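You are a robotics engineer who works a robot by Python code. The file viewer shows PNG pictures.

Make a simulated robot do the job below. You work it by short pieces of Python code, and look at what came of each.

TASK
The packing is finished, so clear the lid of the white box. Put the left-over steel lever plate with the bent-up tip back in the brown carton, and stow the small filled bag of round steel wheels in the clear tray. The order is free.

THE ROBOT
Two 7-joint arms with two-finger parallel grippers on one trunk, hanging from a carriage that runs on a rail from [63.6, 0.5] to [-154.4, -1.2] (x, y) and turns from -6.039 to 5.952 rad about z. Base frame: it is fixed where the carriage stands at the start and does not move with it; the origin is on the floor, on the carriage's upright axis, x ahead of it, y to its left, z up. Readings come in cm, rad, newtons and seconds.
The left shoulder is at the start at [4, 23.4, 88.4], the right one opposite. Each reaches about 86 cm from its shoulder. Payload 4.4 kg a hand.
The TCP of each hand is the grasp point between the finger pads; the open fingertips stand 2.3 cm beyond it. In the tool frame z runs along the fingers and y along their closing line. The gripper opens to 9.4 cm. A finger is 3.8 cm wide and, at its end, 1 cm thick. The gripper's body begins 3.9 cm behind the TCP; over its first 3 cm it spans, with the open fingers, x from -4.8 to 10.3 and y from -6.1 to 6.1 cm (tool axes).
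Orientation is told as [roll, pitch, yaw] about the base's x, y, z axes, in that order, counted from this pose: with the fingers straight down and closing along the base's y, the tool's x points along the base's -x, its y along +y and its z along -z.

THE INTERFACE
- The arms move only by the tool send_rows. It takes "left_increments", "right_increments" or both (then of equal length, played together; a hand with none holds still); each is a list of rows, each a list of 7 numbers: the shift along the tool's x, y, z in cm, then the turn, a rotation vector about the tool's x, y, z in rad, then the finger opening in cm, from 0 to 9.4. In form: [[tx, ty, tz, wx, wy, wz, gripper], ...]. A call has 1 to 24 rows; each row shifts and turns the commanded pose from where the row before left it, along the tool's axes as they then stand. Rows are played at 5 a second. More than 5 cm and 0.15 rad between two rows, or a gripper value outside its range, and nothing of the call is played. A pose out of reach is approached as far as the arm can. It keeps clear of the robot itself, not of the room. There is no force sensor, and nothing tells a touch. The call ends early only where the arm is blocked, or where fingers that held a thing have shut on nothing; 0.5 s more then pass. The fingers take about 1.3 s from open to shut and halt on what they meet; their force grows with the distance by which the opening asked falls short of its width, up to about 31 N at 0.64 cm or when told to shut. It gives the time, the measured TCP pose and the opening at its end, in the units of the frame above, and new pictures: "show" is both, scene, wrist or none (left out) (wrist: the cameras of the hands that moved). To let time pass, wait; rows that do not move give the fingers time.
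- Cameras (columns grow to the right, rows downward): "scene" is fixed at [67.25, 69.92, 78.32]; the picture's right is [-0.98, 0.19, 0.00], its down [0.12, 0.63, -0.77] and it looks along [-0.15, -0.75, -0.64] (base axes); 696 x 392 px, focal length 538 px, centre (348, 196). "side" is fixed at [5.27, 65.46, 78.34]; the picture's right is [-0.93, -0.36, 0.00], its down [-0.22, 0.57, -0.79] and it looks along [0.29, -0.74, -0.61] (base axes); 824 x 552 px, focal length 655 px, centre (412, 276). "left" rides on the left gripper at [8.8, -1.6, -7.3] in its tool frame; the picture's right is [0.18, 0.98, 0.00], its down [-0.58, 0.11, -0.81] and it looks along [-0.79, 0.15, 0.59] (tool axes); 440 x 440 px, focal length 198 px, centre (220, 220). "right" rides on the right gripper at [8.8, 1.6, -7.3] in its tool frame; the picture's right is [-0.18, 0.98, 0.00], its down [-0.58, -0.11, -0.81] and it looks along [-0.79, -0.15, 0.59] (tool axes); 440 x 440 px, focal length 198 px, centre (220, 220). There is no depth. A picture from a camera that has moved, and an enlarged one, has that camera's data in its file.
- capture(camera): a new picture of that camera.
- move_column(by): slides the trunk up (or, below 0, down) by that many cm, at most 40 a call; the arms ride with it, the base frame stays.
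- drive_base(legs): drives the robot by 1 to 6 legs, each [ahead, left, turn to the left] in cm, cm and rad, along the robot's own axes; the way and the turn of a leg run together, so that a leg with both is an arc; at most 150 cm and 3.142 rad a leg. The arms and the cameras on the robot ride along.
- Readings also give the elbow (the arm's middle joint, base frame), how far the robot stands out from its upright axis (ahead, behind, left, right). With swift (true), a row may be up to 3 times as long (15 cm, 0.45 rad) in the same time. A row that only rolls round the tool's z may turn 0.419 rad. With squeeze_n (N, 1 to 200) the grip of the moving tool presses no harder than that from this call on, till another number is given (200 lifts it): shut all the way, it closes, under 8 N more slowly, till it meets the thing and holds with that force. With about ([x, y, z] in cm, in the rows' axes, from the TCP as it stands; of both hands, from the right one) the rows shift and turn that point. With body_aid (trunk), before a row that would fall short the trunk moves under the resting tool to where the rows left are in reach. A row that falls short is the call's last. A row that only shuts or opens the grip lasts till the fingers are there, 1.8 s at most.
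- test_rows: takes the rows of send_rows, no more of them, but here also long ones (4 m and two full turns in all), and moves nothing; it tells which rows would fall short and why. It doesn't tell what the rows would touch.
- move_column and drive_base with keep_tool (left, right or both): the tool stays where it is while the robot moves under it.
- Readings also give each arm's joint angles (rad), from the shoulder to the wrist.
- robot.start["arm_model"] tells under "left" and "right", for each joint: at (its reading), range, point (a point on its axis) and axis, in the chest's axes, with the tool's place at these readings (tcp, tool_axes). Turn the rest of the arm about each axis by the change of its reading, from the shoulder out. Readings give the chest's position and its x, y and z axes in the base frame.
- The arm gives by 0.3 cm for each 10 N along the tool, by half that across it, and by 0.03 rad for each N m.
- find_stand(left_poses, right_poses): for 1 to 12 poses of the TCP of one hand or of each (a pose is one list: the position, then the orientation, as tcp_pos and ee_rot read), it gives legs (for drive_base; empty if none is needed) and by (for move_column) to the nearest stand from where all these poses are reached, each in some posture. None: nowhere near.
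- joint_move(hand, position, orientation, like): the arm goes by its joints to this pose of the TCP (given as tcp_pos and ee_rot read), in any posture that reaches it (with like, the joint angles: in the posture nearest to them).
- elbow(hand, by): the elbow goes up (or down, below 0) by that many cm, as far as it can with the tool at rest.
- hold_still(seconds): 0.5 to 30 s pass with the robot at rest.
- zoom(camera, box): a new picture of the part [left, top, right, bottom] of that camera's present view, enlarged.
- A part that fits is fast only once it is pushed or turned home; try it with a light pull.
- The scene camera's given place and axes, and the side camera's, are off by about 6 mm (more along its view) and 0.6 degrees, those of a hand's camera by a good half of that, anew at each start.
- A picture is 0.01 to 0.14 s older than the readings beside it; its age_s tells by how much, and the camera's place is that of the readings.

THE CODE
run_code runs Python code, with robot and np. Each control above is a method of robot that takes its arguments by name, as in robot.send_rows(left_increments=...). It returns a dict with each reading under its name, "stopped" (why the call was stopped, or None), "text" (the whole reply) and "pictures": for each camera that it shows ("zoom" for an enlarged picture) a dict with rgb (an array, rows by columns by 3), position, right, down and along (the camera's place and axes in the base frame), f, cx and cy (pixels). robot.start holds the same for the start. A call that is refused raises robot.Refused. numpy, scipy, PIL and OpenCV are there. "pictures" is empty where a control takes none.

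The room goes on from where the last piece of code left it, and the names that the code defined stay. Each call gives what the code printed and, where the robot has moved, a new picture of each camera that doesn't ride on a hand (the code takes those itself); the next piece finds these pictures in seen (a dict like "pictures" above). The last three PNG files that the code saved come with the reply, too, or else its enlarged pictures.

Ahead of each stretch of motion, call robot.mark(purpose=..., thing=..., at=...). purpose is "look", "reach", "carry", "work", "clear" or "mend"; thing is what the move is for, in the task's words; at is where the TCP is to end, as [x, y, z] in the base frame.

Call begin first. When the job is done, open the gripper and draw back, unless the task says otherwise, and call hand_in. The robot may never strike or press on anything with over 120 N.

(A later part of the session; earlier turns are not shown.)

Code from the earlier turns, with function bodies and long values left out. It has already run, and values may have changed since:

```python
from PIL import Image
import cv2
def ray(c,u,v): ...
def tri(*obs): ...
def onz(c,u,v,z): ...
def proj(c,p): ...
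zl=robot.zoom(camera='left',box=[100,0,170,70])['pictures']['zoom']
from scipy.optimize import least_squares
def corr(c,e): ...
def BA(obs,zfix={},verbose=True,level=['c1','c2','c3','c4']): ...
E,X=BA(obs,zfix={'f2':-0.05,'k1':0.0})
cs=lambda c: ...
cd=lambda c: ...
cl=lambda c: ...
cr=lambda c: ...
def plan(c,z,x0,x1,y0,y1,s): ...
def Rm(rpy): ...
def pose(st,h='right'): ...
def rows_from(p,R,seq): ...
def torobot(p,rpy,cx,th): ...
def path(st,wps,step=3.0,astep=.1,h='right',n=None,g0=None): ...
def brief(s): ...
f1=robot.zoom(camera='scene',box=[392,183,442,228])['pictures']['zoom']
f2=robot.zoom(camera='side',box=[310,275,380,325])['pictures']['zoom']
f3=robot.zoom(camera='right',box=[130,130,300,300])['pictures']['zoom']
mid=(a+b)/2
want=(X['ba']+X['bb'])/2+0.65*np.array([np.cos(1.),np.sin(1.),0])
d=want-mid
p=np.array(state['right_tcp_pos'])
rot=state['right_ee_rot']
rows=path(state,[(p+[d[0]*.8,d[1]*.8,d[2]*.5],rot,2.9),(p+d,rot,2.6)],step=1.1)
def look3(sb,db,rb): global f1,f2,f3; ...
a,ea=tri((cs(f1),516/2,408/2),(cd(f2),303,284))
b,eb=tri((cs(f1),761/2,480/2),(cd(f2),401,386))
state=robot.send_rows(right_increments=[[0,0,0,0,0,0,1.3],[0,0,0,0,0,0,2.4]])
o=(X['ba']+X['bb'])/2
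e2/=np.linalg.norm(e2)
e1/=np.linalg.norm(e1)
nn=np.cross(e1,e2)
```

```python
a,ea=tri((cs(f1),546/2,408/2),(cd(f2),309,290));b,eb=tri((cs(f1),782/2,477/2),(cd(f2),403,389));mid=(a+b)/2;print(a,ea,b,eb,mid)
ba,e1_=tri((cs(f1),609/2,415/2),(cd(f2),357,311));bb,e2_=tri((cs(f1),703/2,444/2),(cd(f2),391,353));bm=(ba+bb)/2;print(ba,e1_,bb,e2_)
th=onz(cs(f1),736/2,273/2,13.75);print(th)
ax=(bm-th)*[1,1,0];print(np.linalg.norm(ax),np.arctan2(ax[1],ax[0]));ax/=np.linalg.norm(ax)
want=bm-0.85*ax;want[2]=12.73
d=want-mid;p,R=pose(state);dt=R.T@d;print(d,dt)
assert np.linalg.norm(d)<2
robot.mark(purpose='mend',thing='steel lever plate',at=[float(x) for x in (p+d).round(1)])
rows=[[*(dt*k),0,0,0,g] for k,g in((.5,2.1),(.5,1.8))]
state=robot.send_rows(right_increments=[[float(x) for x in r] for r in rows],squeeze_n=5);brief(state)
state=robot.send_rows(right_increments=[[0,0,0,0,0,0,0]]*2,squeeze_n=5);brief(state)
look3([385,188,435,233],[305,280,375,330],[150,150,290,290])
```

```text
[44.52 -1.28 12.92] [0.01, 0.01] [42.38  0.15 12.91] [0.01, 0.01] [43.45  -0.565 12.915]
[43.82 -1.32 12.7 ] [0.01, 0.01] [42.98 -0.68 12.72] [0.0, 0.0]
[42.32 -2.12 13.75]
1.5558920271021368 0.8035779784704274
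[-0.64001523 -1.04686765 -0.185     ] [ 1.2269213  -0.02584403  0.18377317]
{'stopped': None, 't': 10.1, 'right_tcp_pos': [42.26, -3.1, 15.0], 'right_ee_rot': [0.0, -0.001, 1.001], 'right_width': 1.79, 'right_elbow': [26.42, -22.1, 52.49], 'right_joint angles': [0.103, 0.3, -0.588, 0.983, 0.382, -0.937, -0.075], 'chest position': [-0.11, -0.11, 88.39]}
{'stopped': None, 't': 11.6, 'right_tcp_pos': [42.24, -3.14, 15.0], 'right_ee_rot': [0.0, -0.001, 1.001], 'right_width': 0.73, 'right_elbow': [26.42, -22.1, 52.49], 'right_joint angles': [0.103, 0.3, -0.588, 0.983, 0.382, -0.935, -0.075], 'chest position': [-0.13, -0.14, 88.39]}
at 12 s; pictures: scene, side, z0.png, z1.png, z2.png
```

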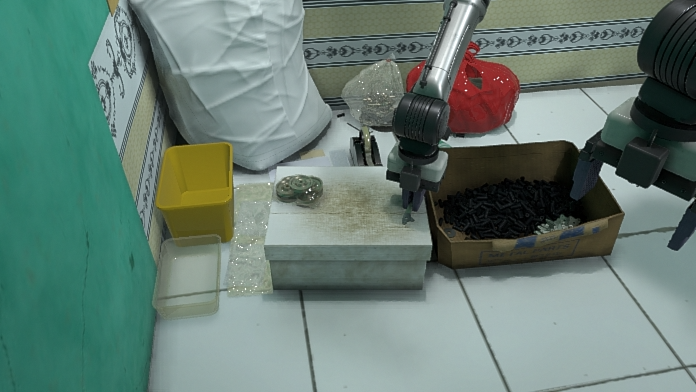

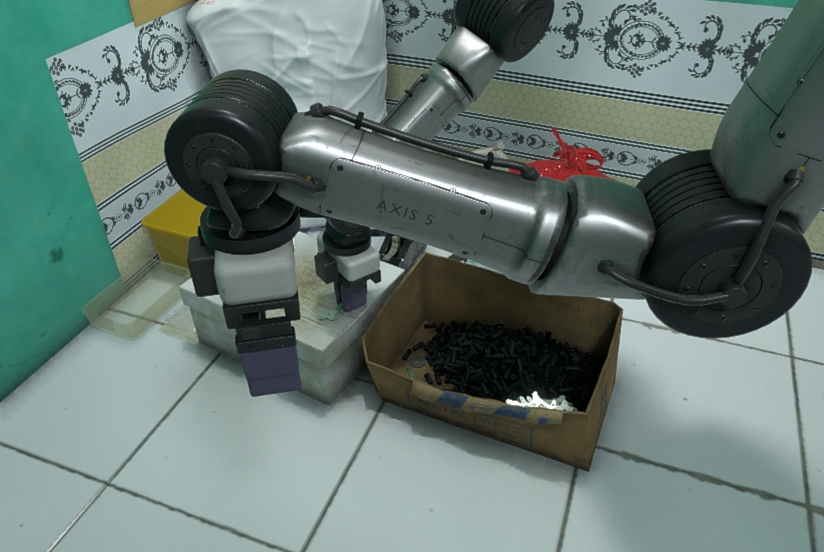

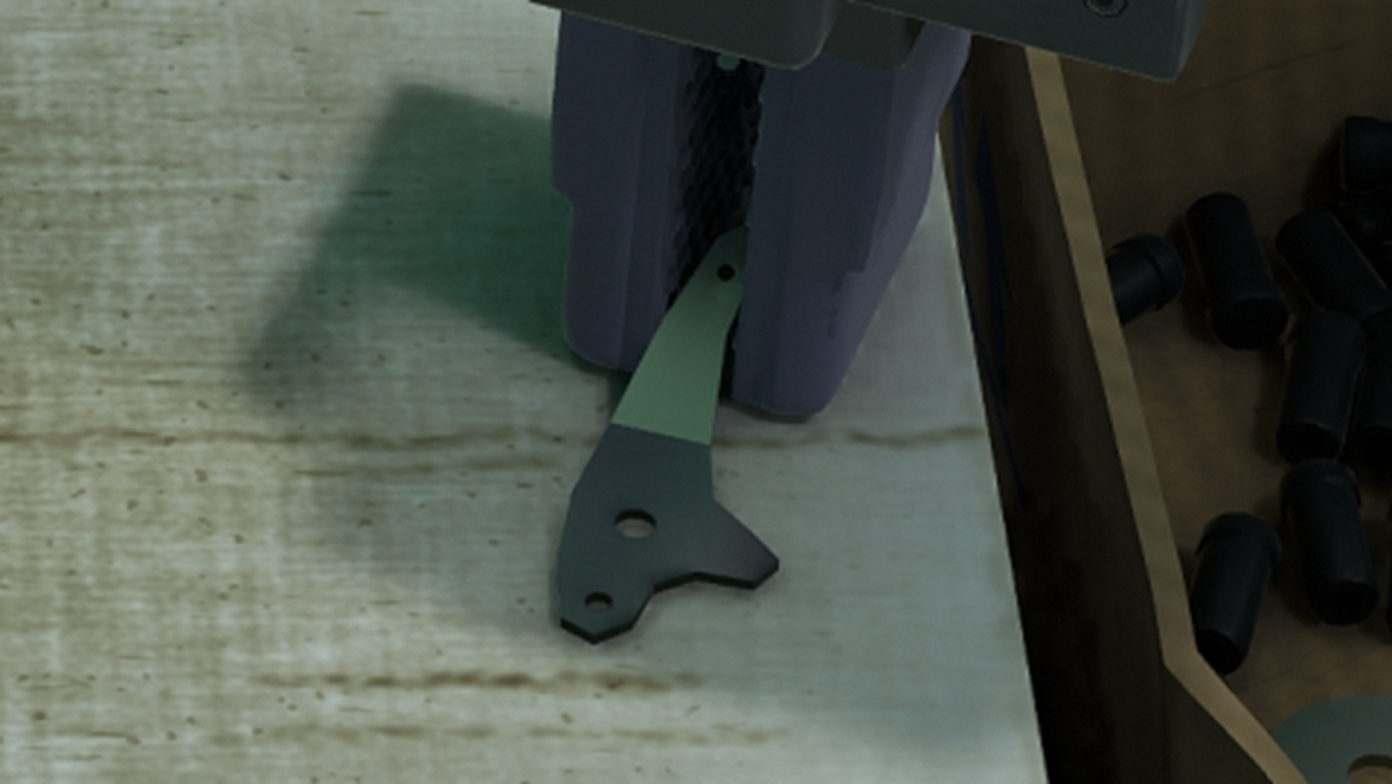

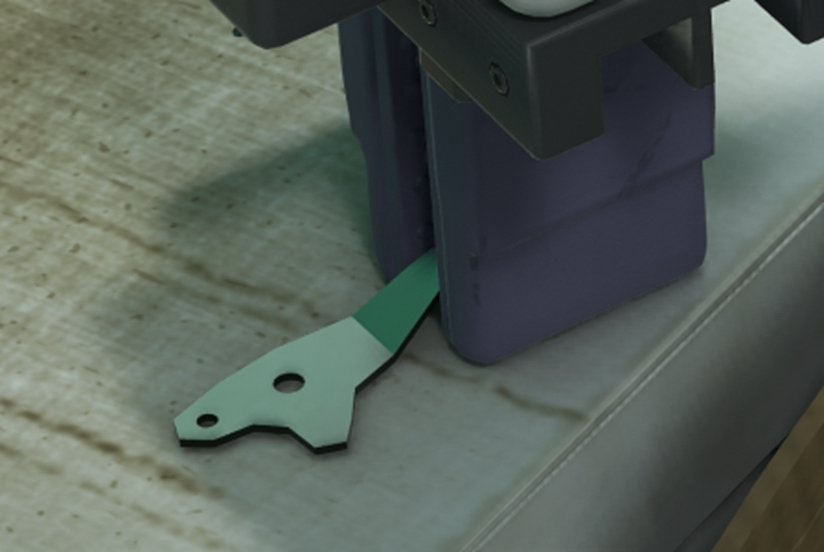

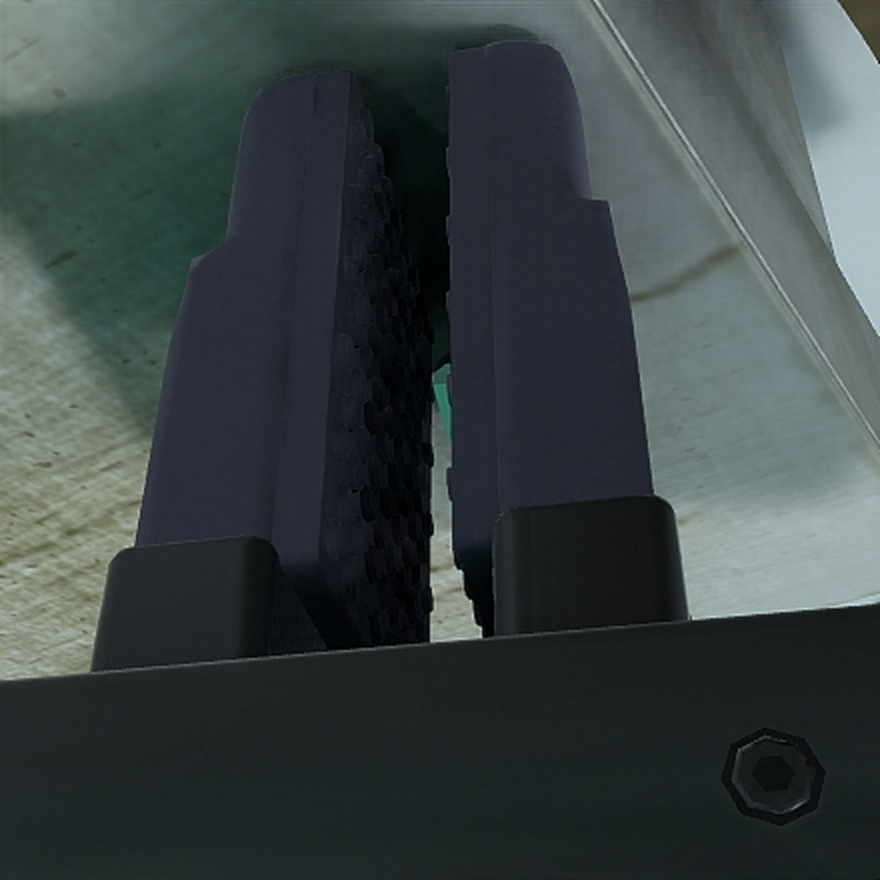

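```python
robot.mark(purpose='carry',thing='steel lever plate',at=[15,-6,10])
p=np.array(state['right_tcp_pos']);rot=state['right_ee_rot']
rows=path(state,[(p+[0,0,2.5],rot,0),(p+[-0.8,0,5.0],rot,0)],step=1.3,g0=0)
state=robot.send_rows(right_increments=rows);brief(state)
look3([385,165,445,215],[305,258,385,320],[150,150,290,290])
ha=robot.zoom(camera='scene',box=[455,160,600,245])['pictures']['zoom']
hb=robot.zoom(camera='side',box=[420,305,610,425])['pictures']['zoom']
def warp(c,z,x0=4,x1=32,y0=-16,y1=4,s=20):
    xs=np.arange(x0,x1,1/s);ys=np.arange(y1,y0,-1/s);gx,gy=np.meshgrid(xs,ys)
    d=np.stack([gx,gy,np.full_like(gx,z)],-1)-c['position'];w=d@c['along']
    u=c['cx']+c['f']*(d@c['right'])/w;v=c['cy']+c['f']*(d@c['down'])/w
    g=np.log(cv2.GaussianBlur(c['rgb'].astype('f4').mean(2),(0,0),1)+8)
    return cv2.remap(g,(u-.5).astype('f4'),(v-.5).astype('f4'),cv2.INTER_LINEAR)
zs=np.arange(0,10,.1);sc=[]
G=lambda a,s:cv2.GaussianBlur(a,(0,0),s)
for z in zs:
    A=warp(cs(ha),z);B=warp(cd(hb),z);A=A-G(A,10);B=B-G(B,10)
    sc.append(G(A*B,18)/np.sqrt(G(A*A,18)*G(B*B,18)+1e-9))
sc=np.array(sc);H=zs[sc.argmax(0)];Q=sc.max(0)
print('x   ',*[f'{x:5d}' for x in range(6,31,2)])
for y in range(2,-15,-2):print(f'{y:4d}',*[f'{H[(4-y)*20,(x-4)*20]:5.1f}' if Q[(4-y)*20,(x-4)*20]>.3 else '    -' for x in range(6,31,2)])
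br=lambda im:(255*(im/255.)**.5).astype('u1')
im=np.zeros((552,696+824,3),'u1');im[:392,:696]=br(ha['rgb']);im[:,696:]=br(hb['rgb']);Image.fromarray(im).save('z2.png')
```

```text
rows 5 max step 1.29 0.0
{'stopped': 'stopped in row 5 (right hand): the held thing left the tool; the commanded pose is now the measured one', 't': 13.3, 'right_tcp_pos': [41.76, -3.23, 19.89], 'right_ee_rot': [-0.002, -0.002, 1.0], 'right_width': 0.13, 'right_elbow': [25.78, -26.16, 52.97], 'right_joint angles': [0.019, 0.382, -0.571, 1.281, 0.368, -1.112, 0.003], 'chest position': [-0.12, -0.13, 88.39]}
x        6     8    10    12    14    16    18    20    22    24    26    28    30
   2     -     -     -     -     -     -   5.2   5.5     -     -     -     -     -
   0     -     -     -     -     -   2.8   3.2   4.3     -     -     -     -     -
  -2     -   3.4     -     -   2.1   2.4   1.3   1.5   1.5     -     -     -     -
  -4     -   2.6   2.5   3.2   2.1   2.1   2.1   1.9   2.2   2.0   0.9     -     -
  -6   2.8   2.7   2.6   3.2     -   3.7   2.8   3.0   2.8   2.3   2.3   1.2   0.9
  -8   2.9   2.8   3.5   3.6   3.4   3.7   3.8   3.9   3.1   3.0   2.7   2.3     -
 -10   3.4   4.5   6.4   4.4   4.0   4.7   4.7   4.3   4.3   3.7   2.9   2.5   2.3
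 -12   4.4   4.4     -     -   5.0   4.8   5.0   4.7   4.1   3.8   3.7     -     -
 -14     -     -   7.0   4.7   4.9   4.8   4.4   4.6   4.1   3.7   3.7   2.3     -
at 13 s; pictures: scene, side, z0.png, z1.png, z2.png
```

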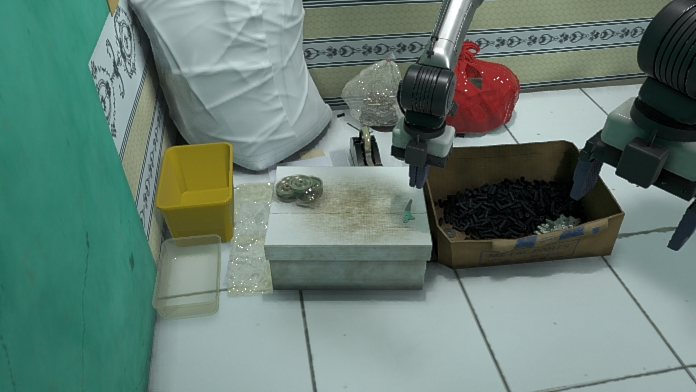

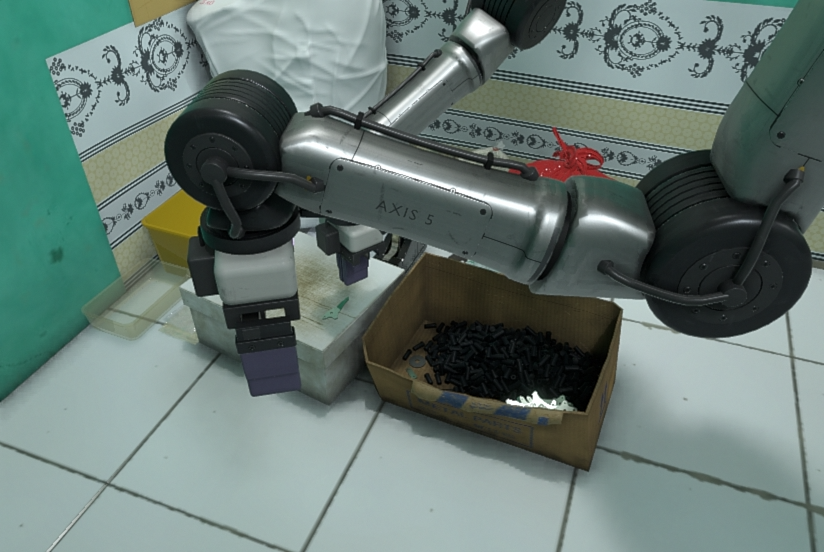

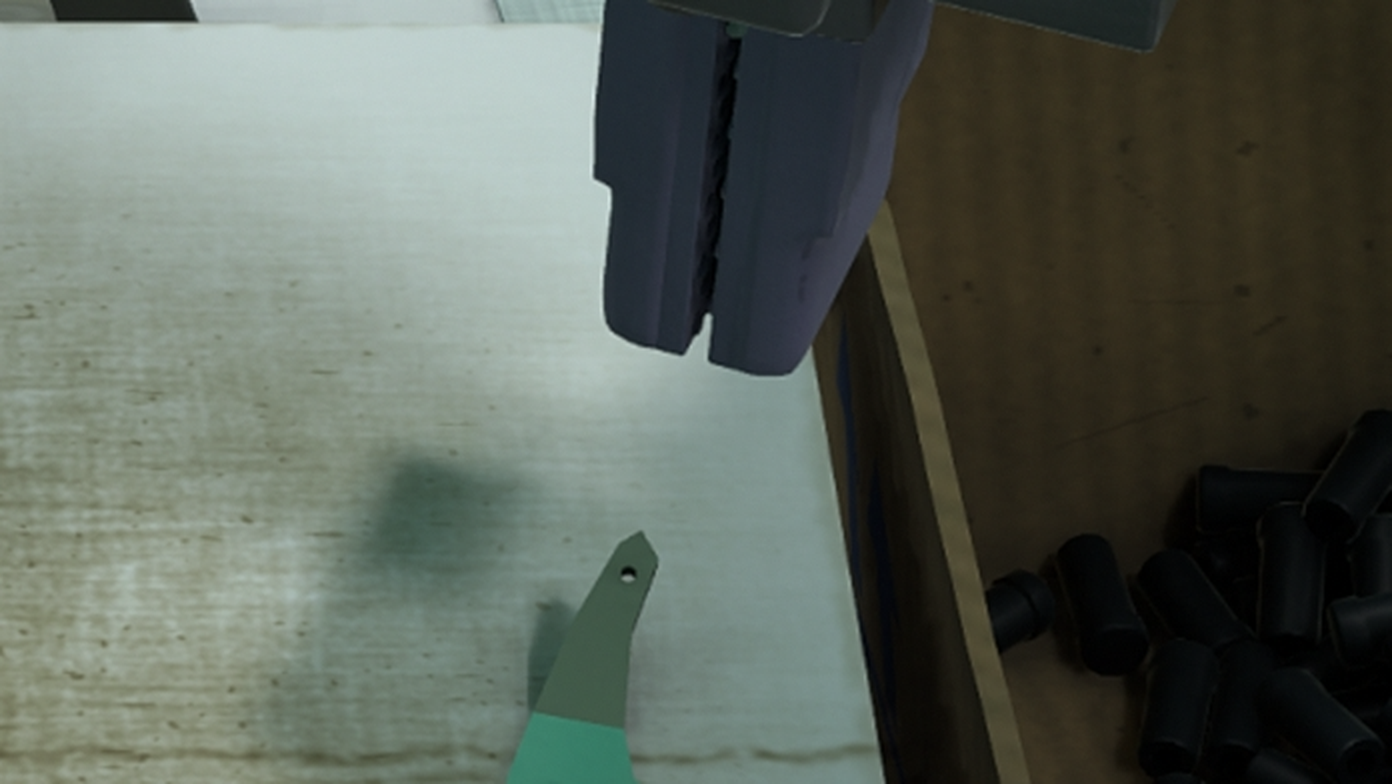

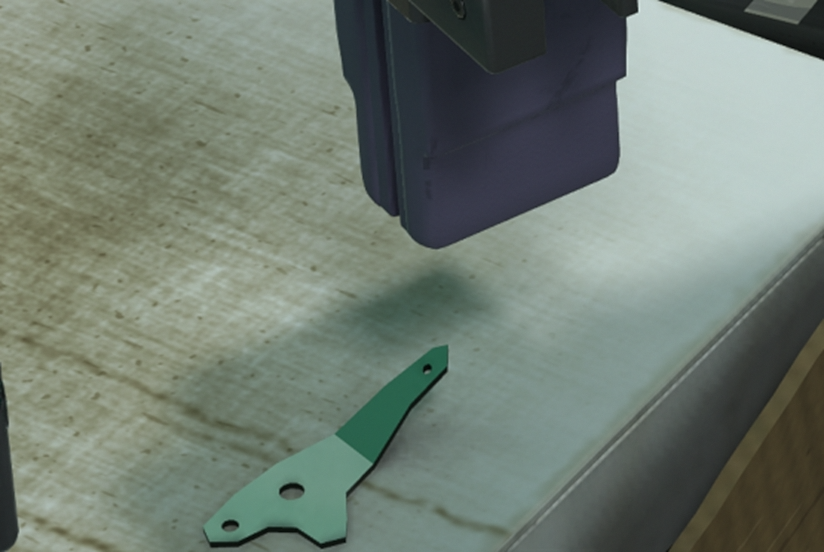

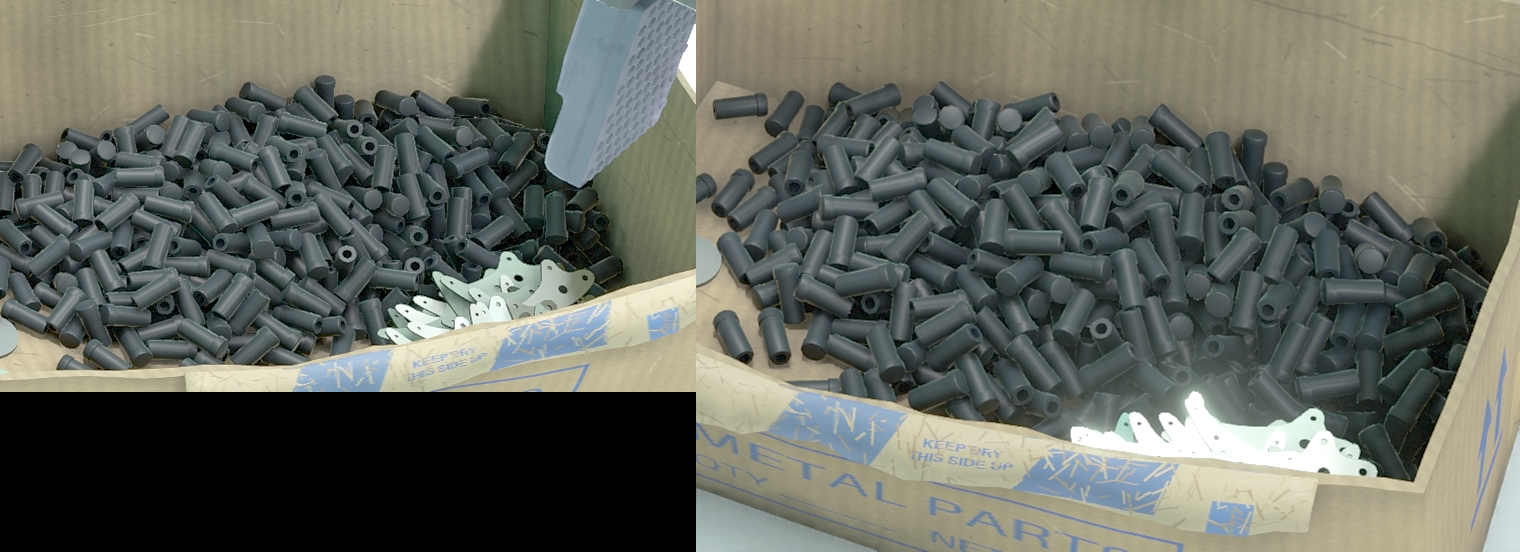

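```python
print('prev', tri((cs(f1),628/2,574/2),(cd(f2),427,369)), tri((cs(f1),535/2,712/2),(cd(f2),336,435)),tri((cs(f1),624/2,728/2),(cd(f2),373,463)))
look3([385,178,435,228],[305,272,380,326],[150,120,290,260])
```

```text
prev (array([42.45, -2.75, 13.74]), [0.01, 0.01]) (array([43.77, -1.71, 12.68]), [0.0, 0.0]) (array([42.83, -1.24, 12.71]), [0.0, 0.0])
at 13 s; pictures: z0.png, z1.png, z2.png
```

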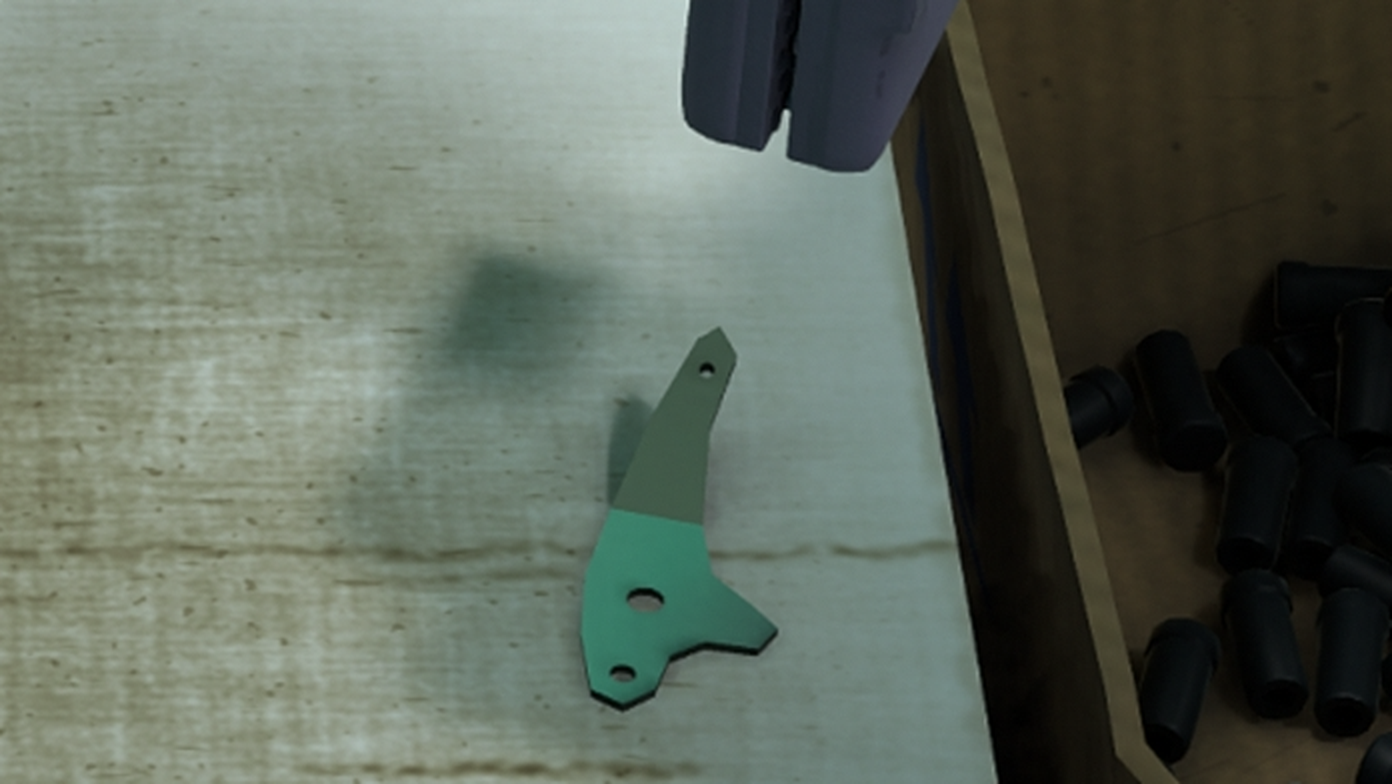

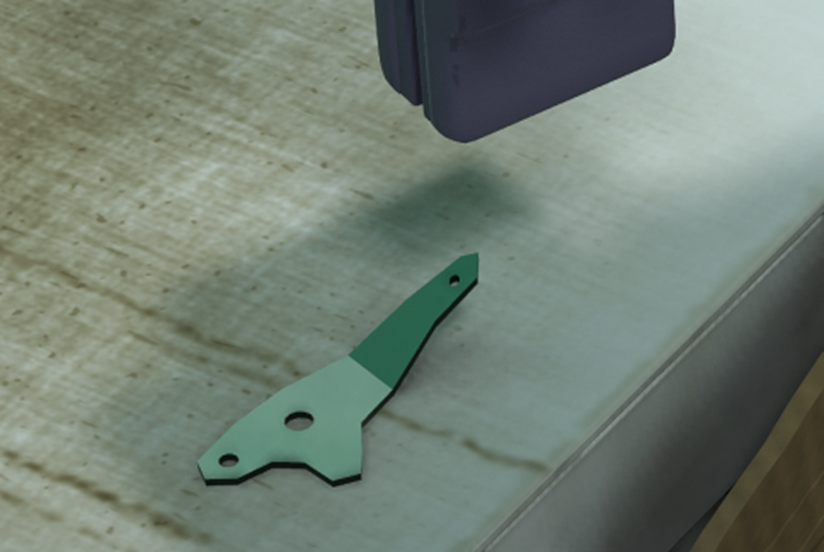

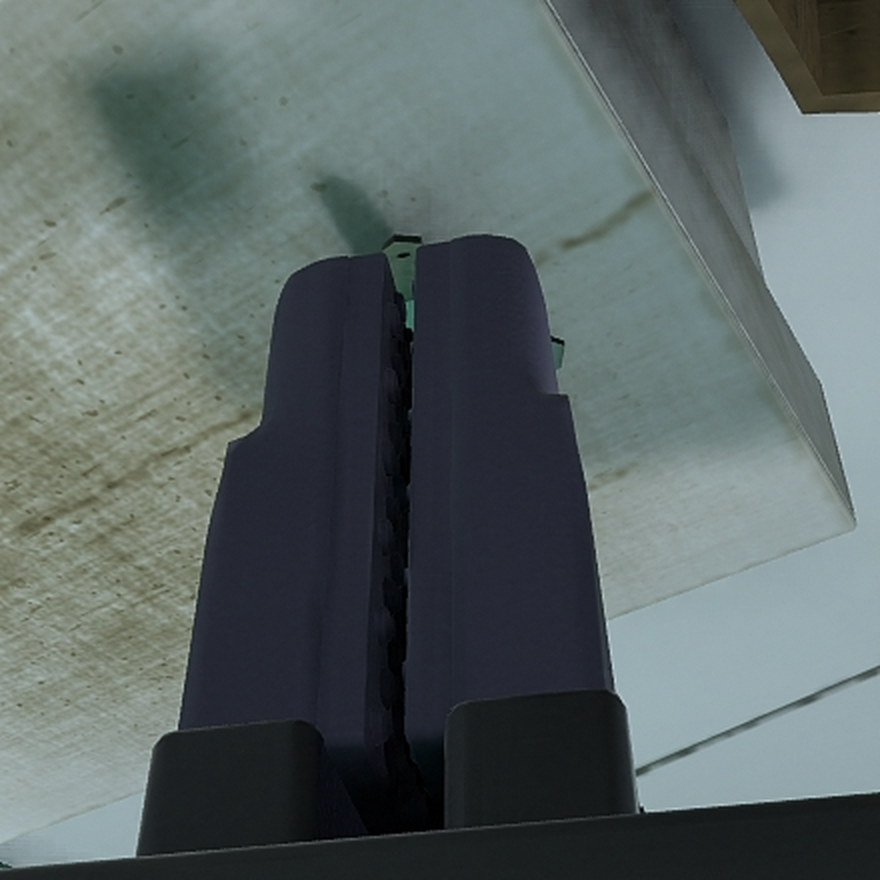

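```python
ba,_=tri((cs(f1),613/2,509/2),(cd(f2),350,355));bb,_=tri((cs(f1),702/2,525/2),(cd(f2),392,388));th,_=tri((cs(f1),707/2,370/2),(cd(f2),454,280));print(ba,bb,th)
bm=(ba+bb)/2;e2=(bb-ba)*[1,1,0];e2/=np.linalg.norm(e2);tt=np.array([-e2[1],e2[0],0]);print(e2,tt,(th-bm)@e2,(th-bm)@tt)
al=np.radians(42);yaw=np.arctan2(-e2[1],-e2[0]);rpyP=[np.pi/2-al,0,yaw];RP=Rm(rpyP);print(rpyP,RP.round(2))
LID=12.57
Fw=bm+1.2*tt+0.2*e2;Fw[2]=LID+1.12
off=np.array([.45,.05,-.1])
pre=Fw-RP[:,2]*(2.3+2.2)+off;print(pre)
p=np.array(state['right_tcp_pos']);rot=np.array(state['right_ee_rot'])
rows=path(state,[((p+pre)/2+[0,-.4,.9],(rot+rpyP)/2,0.9),(pre,rpyP,0.9)],astep=.125,g0=0.9)
t=robot.test_rows(right_increments=rows);print(t['text'])
if 'every row' in t['text']:
    robot.mark(purpose='mend',thing='steel lever plate',at=[float(x) for x in (Fw-RP[:,2]*2.3+off).round(1)])
    state=robot.send_rows(right_increments=rows,squeeze_n=200);brief(state)
    look3([385,178,445,228],[305,268,390,326],[150,120,290,260])
```

```text
[43.77 -1.71 12.69] [42.84 -1.23 12.71] [42.45 -2.73 13.77]
[-0.88862066  0.45864292  0.        ] [-0.45864292 -0.88862066  0.        ] 0.18188058287139408 1.511801724292696
[np.float64(0.8377580409572781), 0, np.float64(-0.4764674194737068)] [[-0.89  0.31  0.34]
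 [ 0.46  0.59  0.66]
 [ 0.    0.74 -0.67]]
[41.49313286 -5.3662985  16.60108773]
rows 17 max step 0.38 0.13
every row is in reach
{'stopped': None, 't': 17.0, 'right_tcp_pos': [41.47, -5.34, 16.66], 'right_ee_rot': [0.835, 0.002, -0.475], 'right_width': 0.83, 'right_elbow': [14.9, -23.48, 51.09], 'right_joint angles': [-0.199, 0.101, 0.129, 1.026, 1.463, -0.548, -0.23], 'chest position': [-0.16, -0.12, 88.39]}
at 17 s; pictures: scene, side, z0.png, z1.png, z2.png
```

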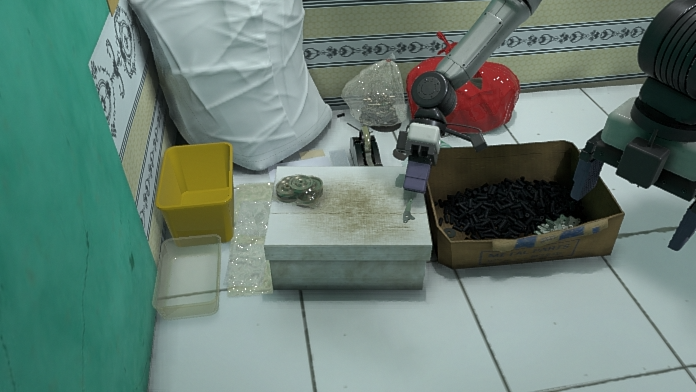

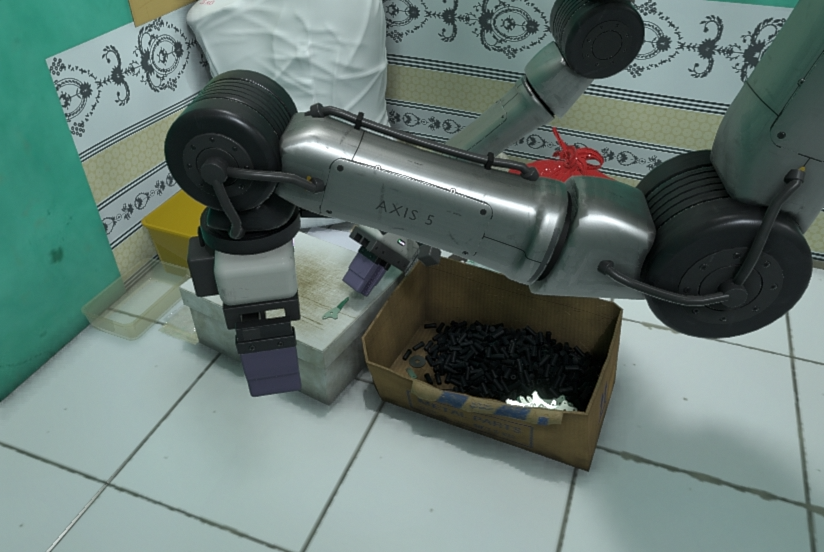

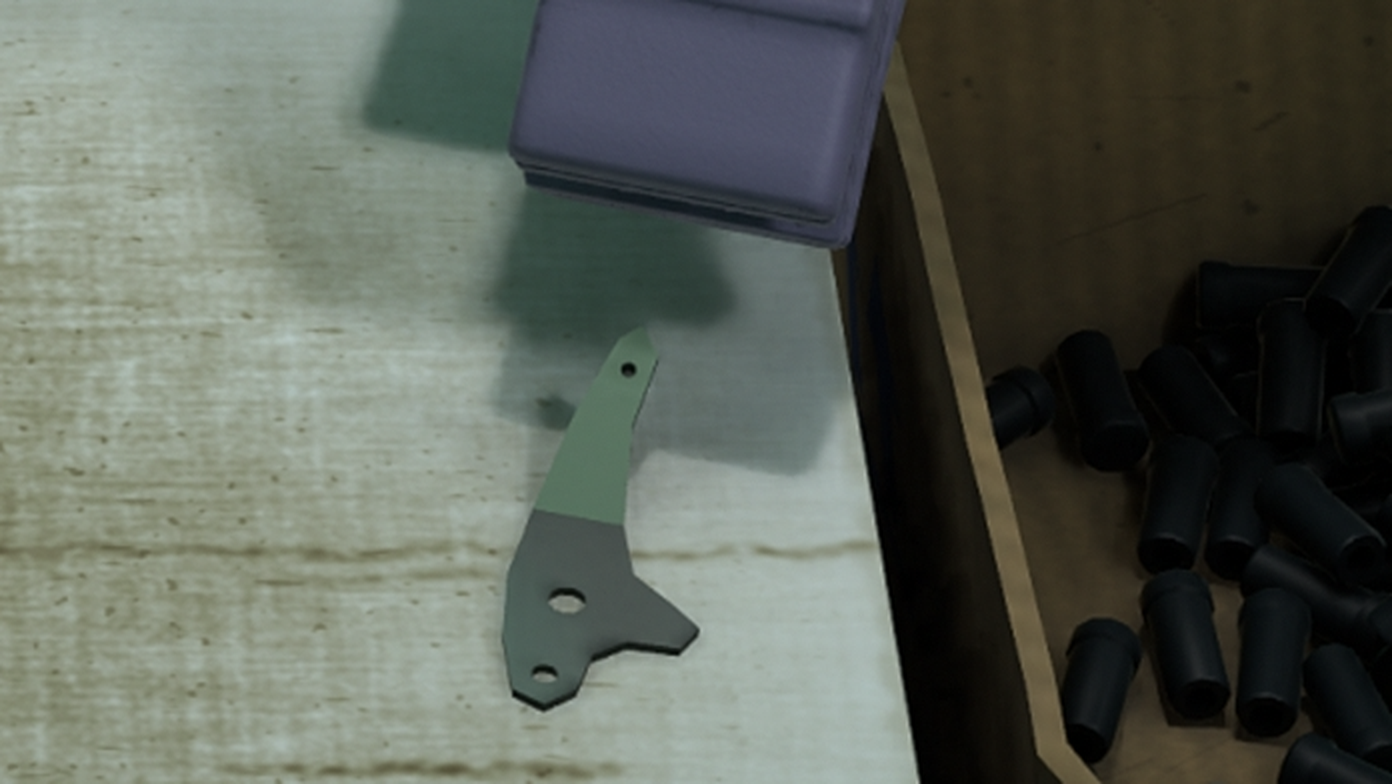

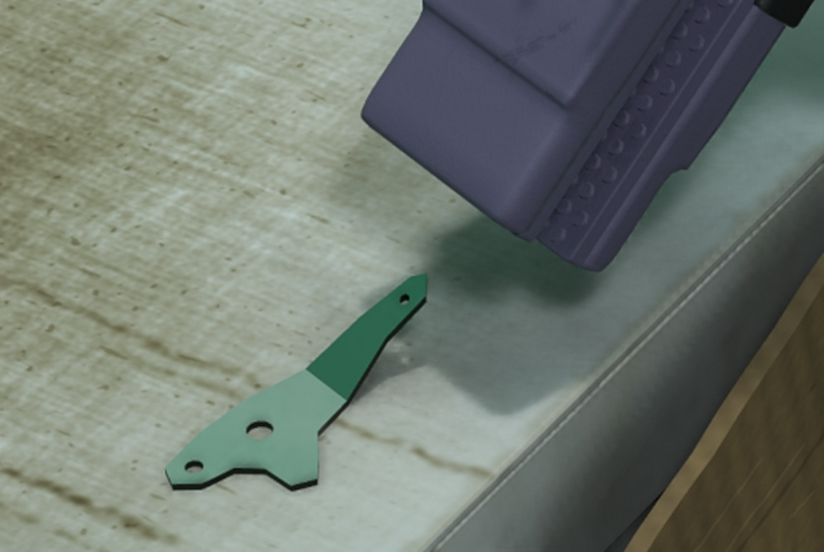

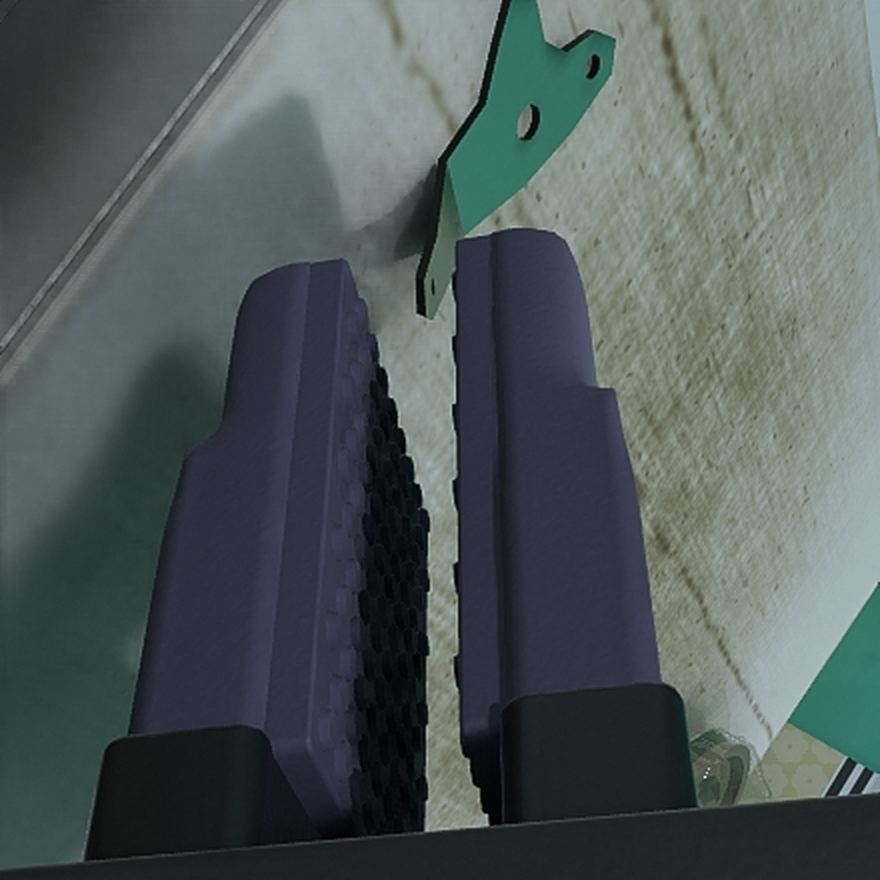

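```python
p,R=pose(state)
lo,e=tri((cs(f1),843/2,245/2),(cd(f2),565,262));up,e_=tri((cs(f1),832/2,222/2),(cd(f2),533,241));print(lo,e,up,e_,R.T@(up-lo))
Fn=(lo+up)/2+R@[-1.8,0,0.06];print('F now',Fn,'need (tool)',R.T@(Fw-Fn))
for n,q in(('tip hole',th),('bend',bm)):print(n,'rel. fingertip centre, tool axes',(R.T@(q-Fn)).round(2))
# wrist cross-check: place the wrist camera from the plate's points, then drop the finger corners on the plane x=+1.8
big,_=tri((cs(f1),567/2,600/2),(cd(f2),260,430));end,_=tri((cs(f1),544/2,673/2),(cd(f2),193,467))
pts=[(th,433,287),(big,528,121),(end,593,67),(ba,463,235),(bb,446,160)]
def res(e):return np.r_[np.concatenate([proj(corr(f3,e),q)-[u/2,v/2] for q,u,v in pts]),e[:3]/.6,e[3:]/.004]
s=least_squares(res,np.zeros(6));c=corr(f3,s.x);print(s.x.round(3),s.fun.round(1))
print(proj(c,lo)*2,'seen 346,260',proj(c,up)*2,'seen 457,241')
print(tri((cs(f1),843/2,245/2),(cd(f2),565,262),(c,173,130)),tri((cs(f1),832/2,222/2),(cd(f2),533,241),(c,228.5,120.5)))
```

```text
[39.8  -3.29 14.86] [0.03, 0.03] [40.12 -2.87 15.56] [0.0, 0.0] [-0.09109134  0.8679562  -0.08458368]
F now [41.58099348 -3.86361695 15.16612942] need (tool) [-0.23964449  0.05876754  2.26350979]
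tip hole rel. fingertip centre, tool axes [-0.26 -0.09  1.98]
bend rel. fingertip centre, tool axes [-0.44  0.13  3.82]
[-0.109 -0.149 -0.182  0.001 -0.    -0.   ] [ 0.1 -0.1 -0.4  0.6  0.2 -0.9 -0.8 -0.2  0.8  0.5 -0.2 -0.2 -0.3  0.2
 -0.1 -0.1]
[349.96645884 247.79589769] seen 346,260 [447.64777387 247.09227257] seen 457,241
(array([39.82, -3.36, 14.83]), [0.06, 0.01, 0.05]) (array([40.12, -2.81, 15.61]), [0.02, 0.03, 0.02])
at 17 s; pictures: none, as the robot has not moved
```

```python
state=robot.send_rows(right_increments=[[-.1,-.08,.8,0,0,0,.9],[-.1,-.02,.8,0,0,0,.9],[0,.06,.45,0,0,0,.9],[0,.08,.27,0,0,0,.9]]);brief(state)
look3([385,178,445,228],[305,268,390,326],[160,140,270,250])
```

```text
{'stopped': None, 't': 18.1, 'right_tcp_pos': [42.32, -3.93, 15.08], 'right_ee_rot': [0.835, 0.002, -0.475], 'right_width': 0.83, 'right_elbow': [16.74, -21.06, 51.12], 'right_joint angles': [-0.117, 0.082, 0.15, 0.892, 1.511, -0.548, -0.337], 'chest position': [-0.13, -0.12, 88.39]}
at 18 s; pictures: scene, side, z0.png, z1.png, z2.png
```

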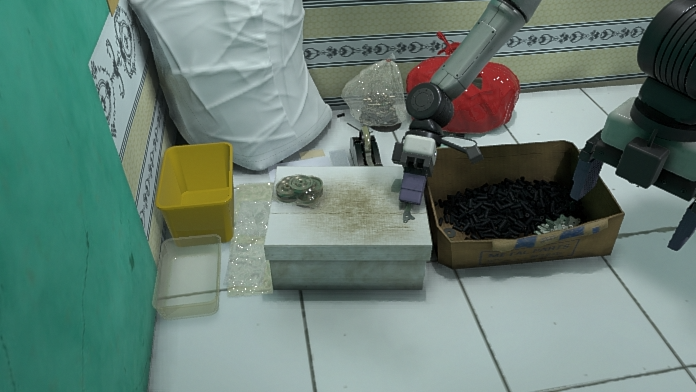

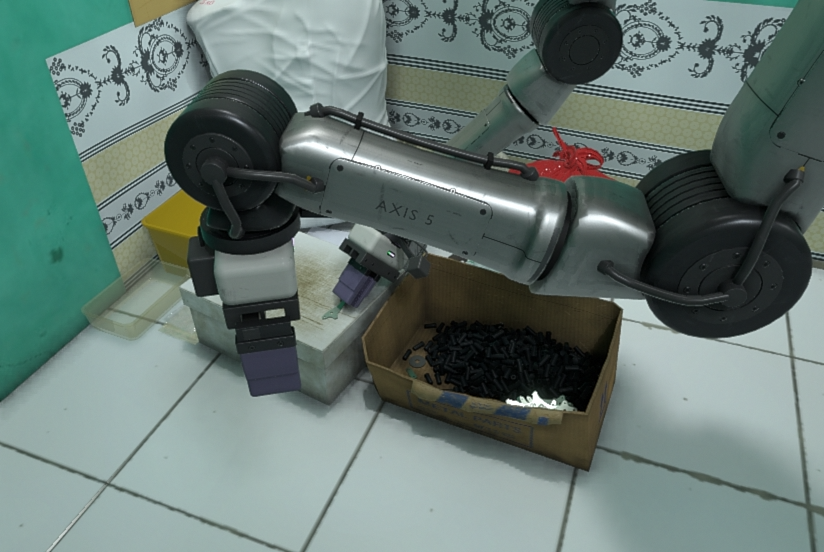

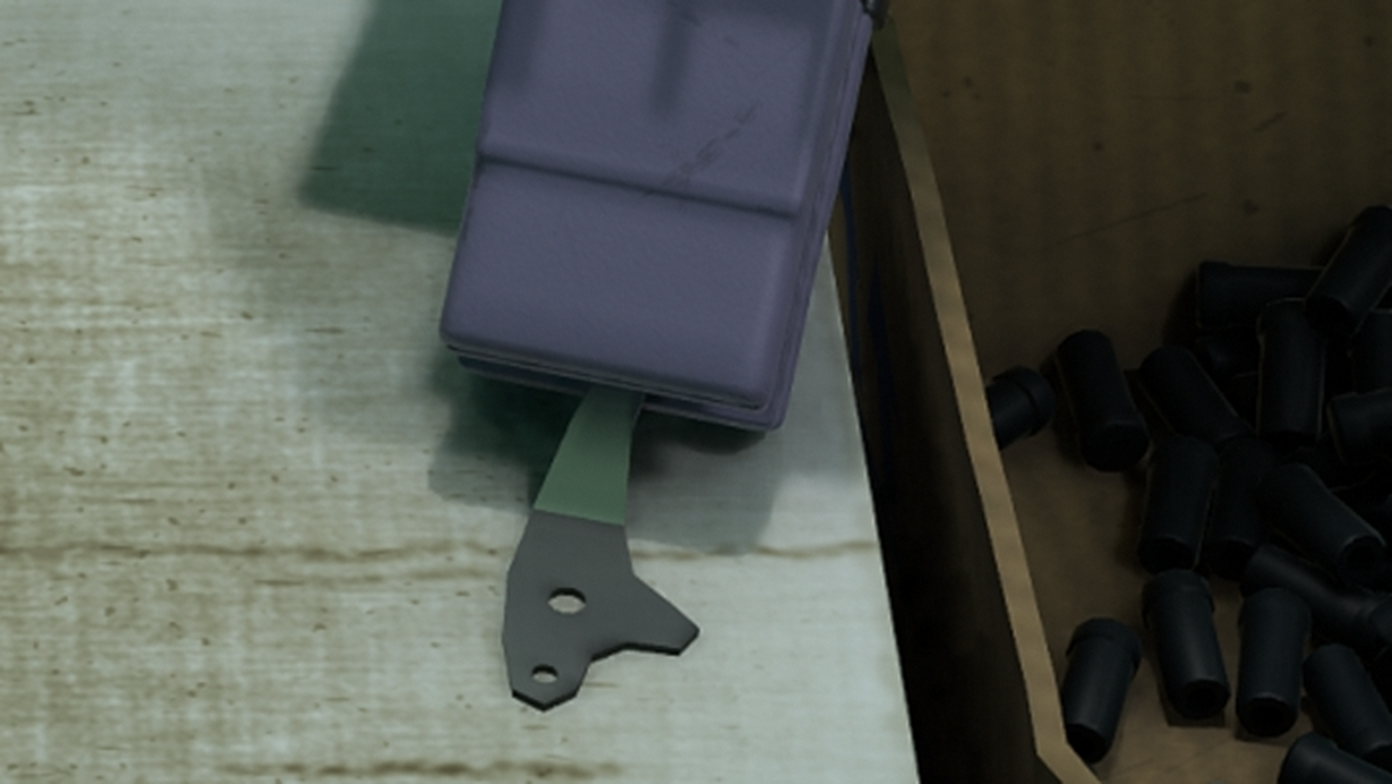

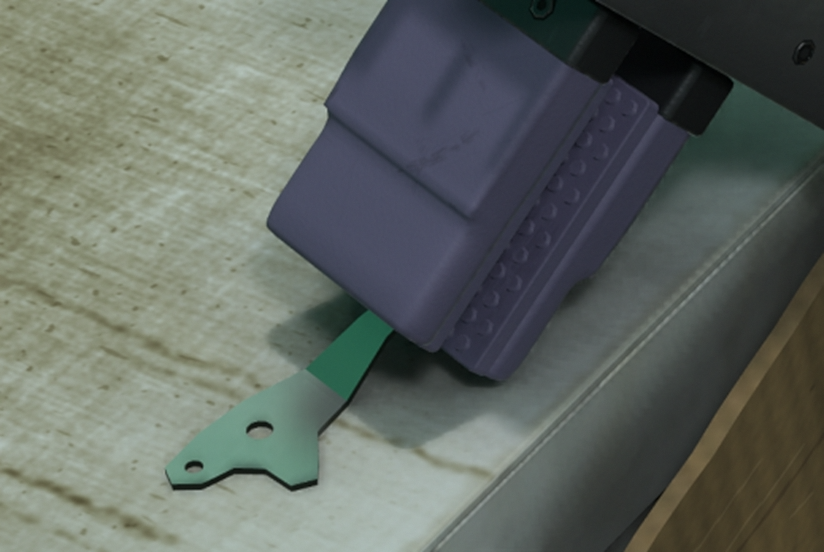

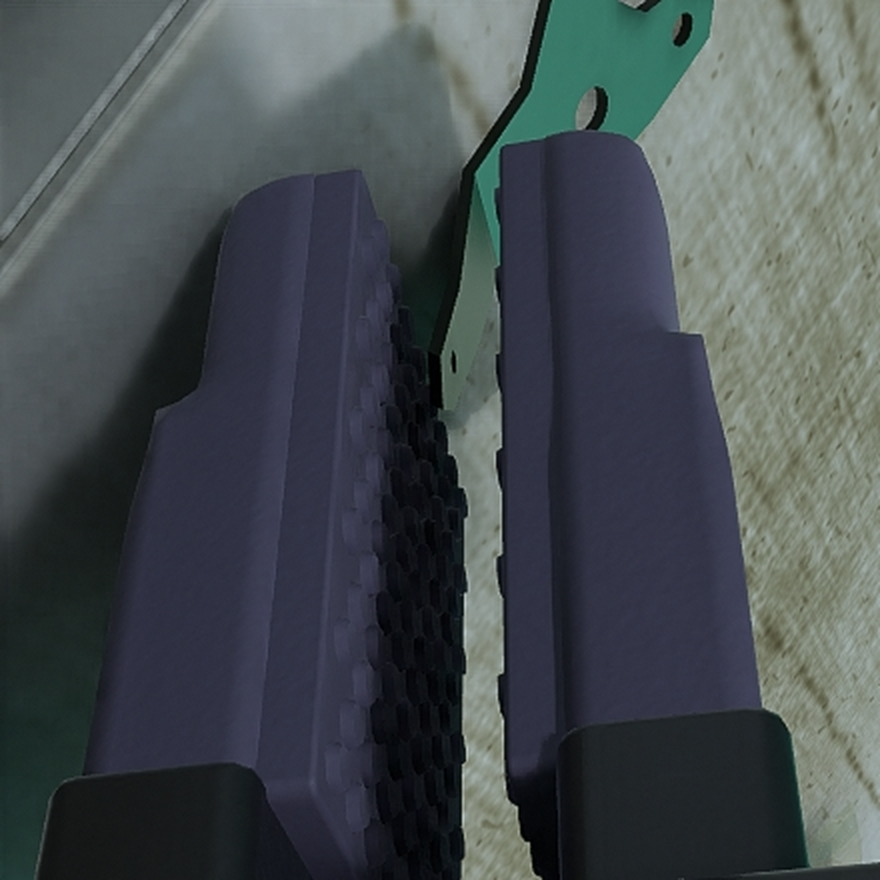

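```python
state=robot.send_rows(right_increments=[[0,0,0,0,0,0,0]]*2);brief(state)
look3([385,178,445,228],[305,268,390,326],[160,140,270,250])
```

```text
{'stopped': None, 't': 19.1, 'right_tcp_pos': [42.39, -3.99, 15.27], 'right_ee_rot': [0.841, 0.003, -0.474], 'right_width': 0.02, 'right_elbow': [16.74, -21.06, 51.12], 'right_joint angles': [-0.117, 0.082, 0.152, 0.895, 1.515, -0.552, -0.34], 'chest position': [-0.12, -0.14, 88.4]}
at 19 s; pictures: scene, side, z0.png, z1.png, z2.png
```

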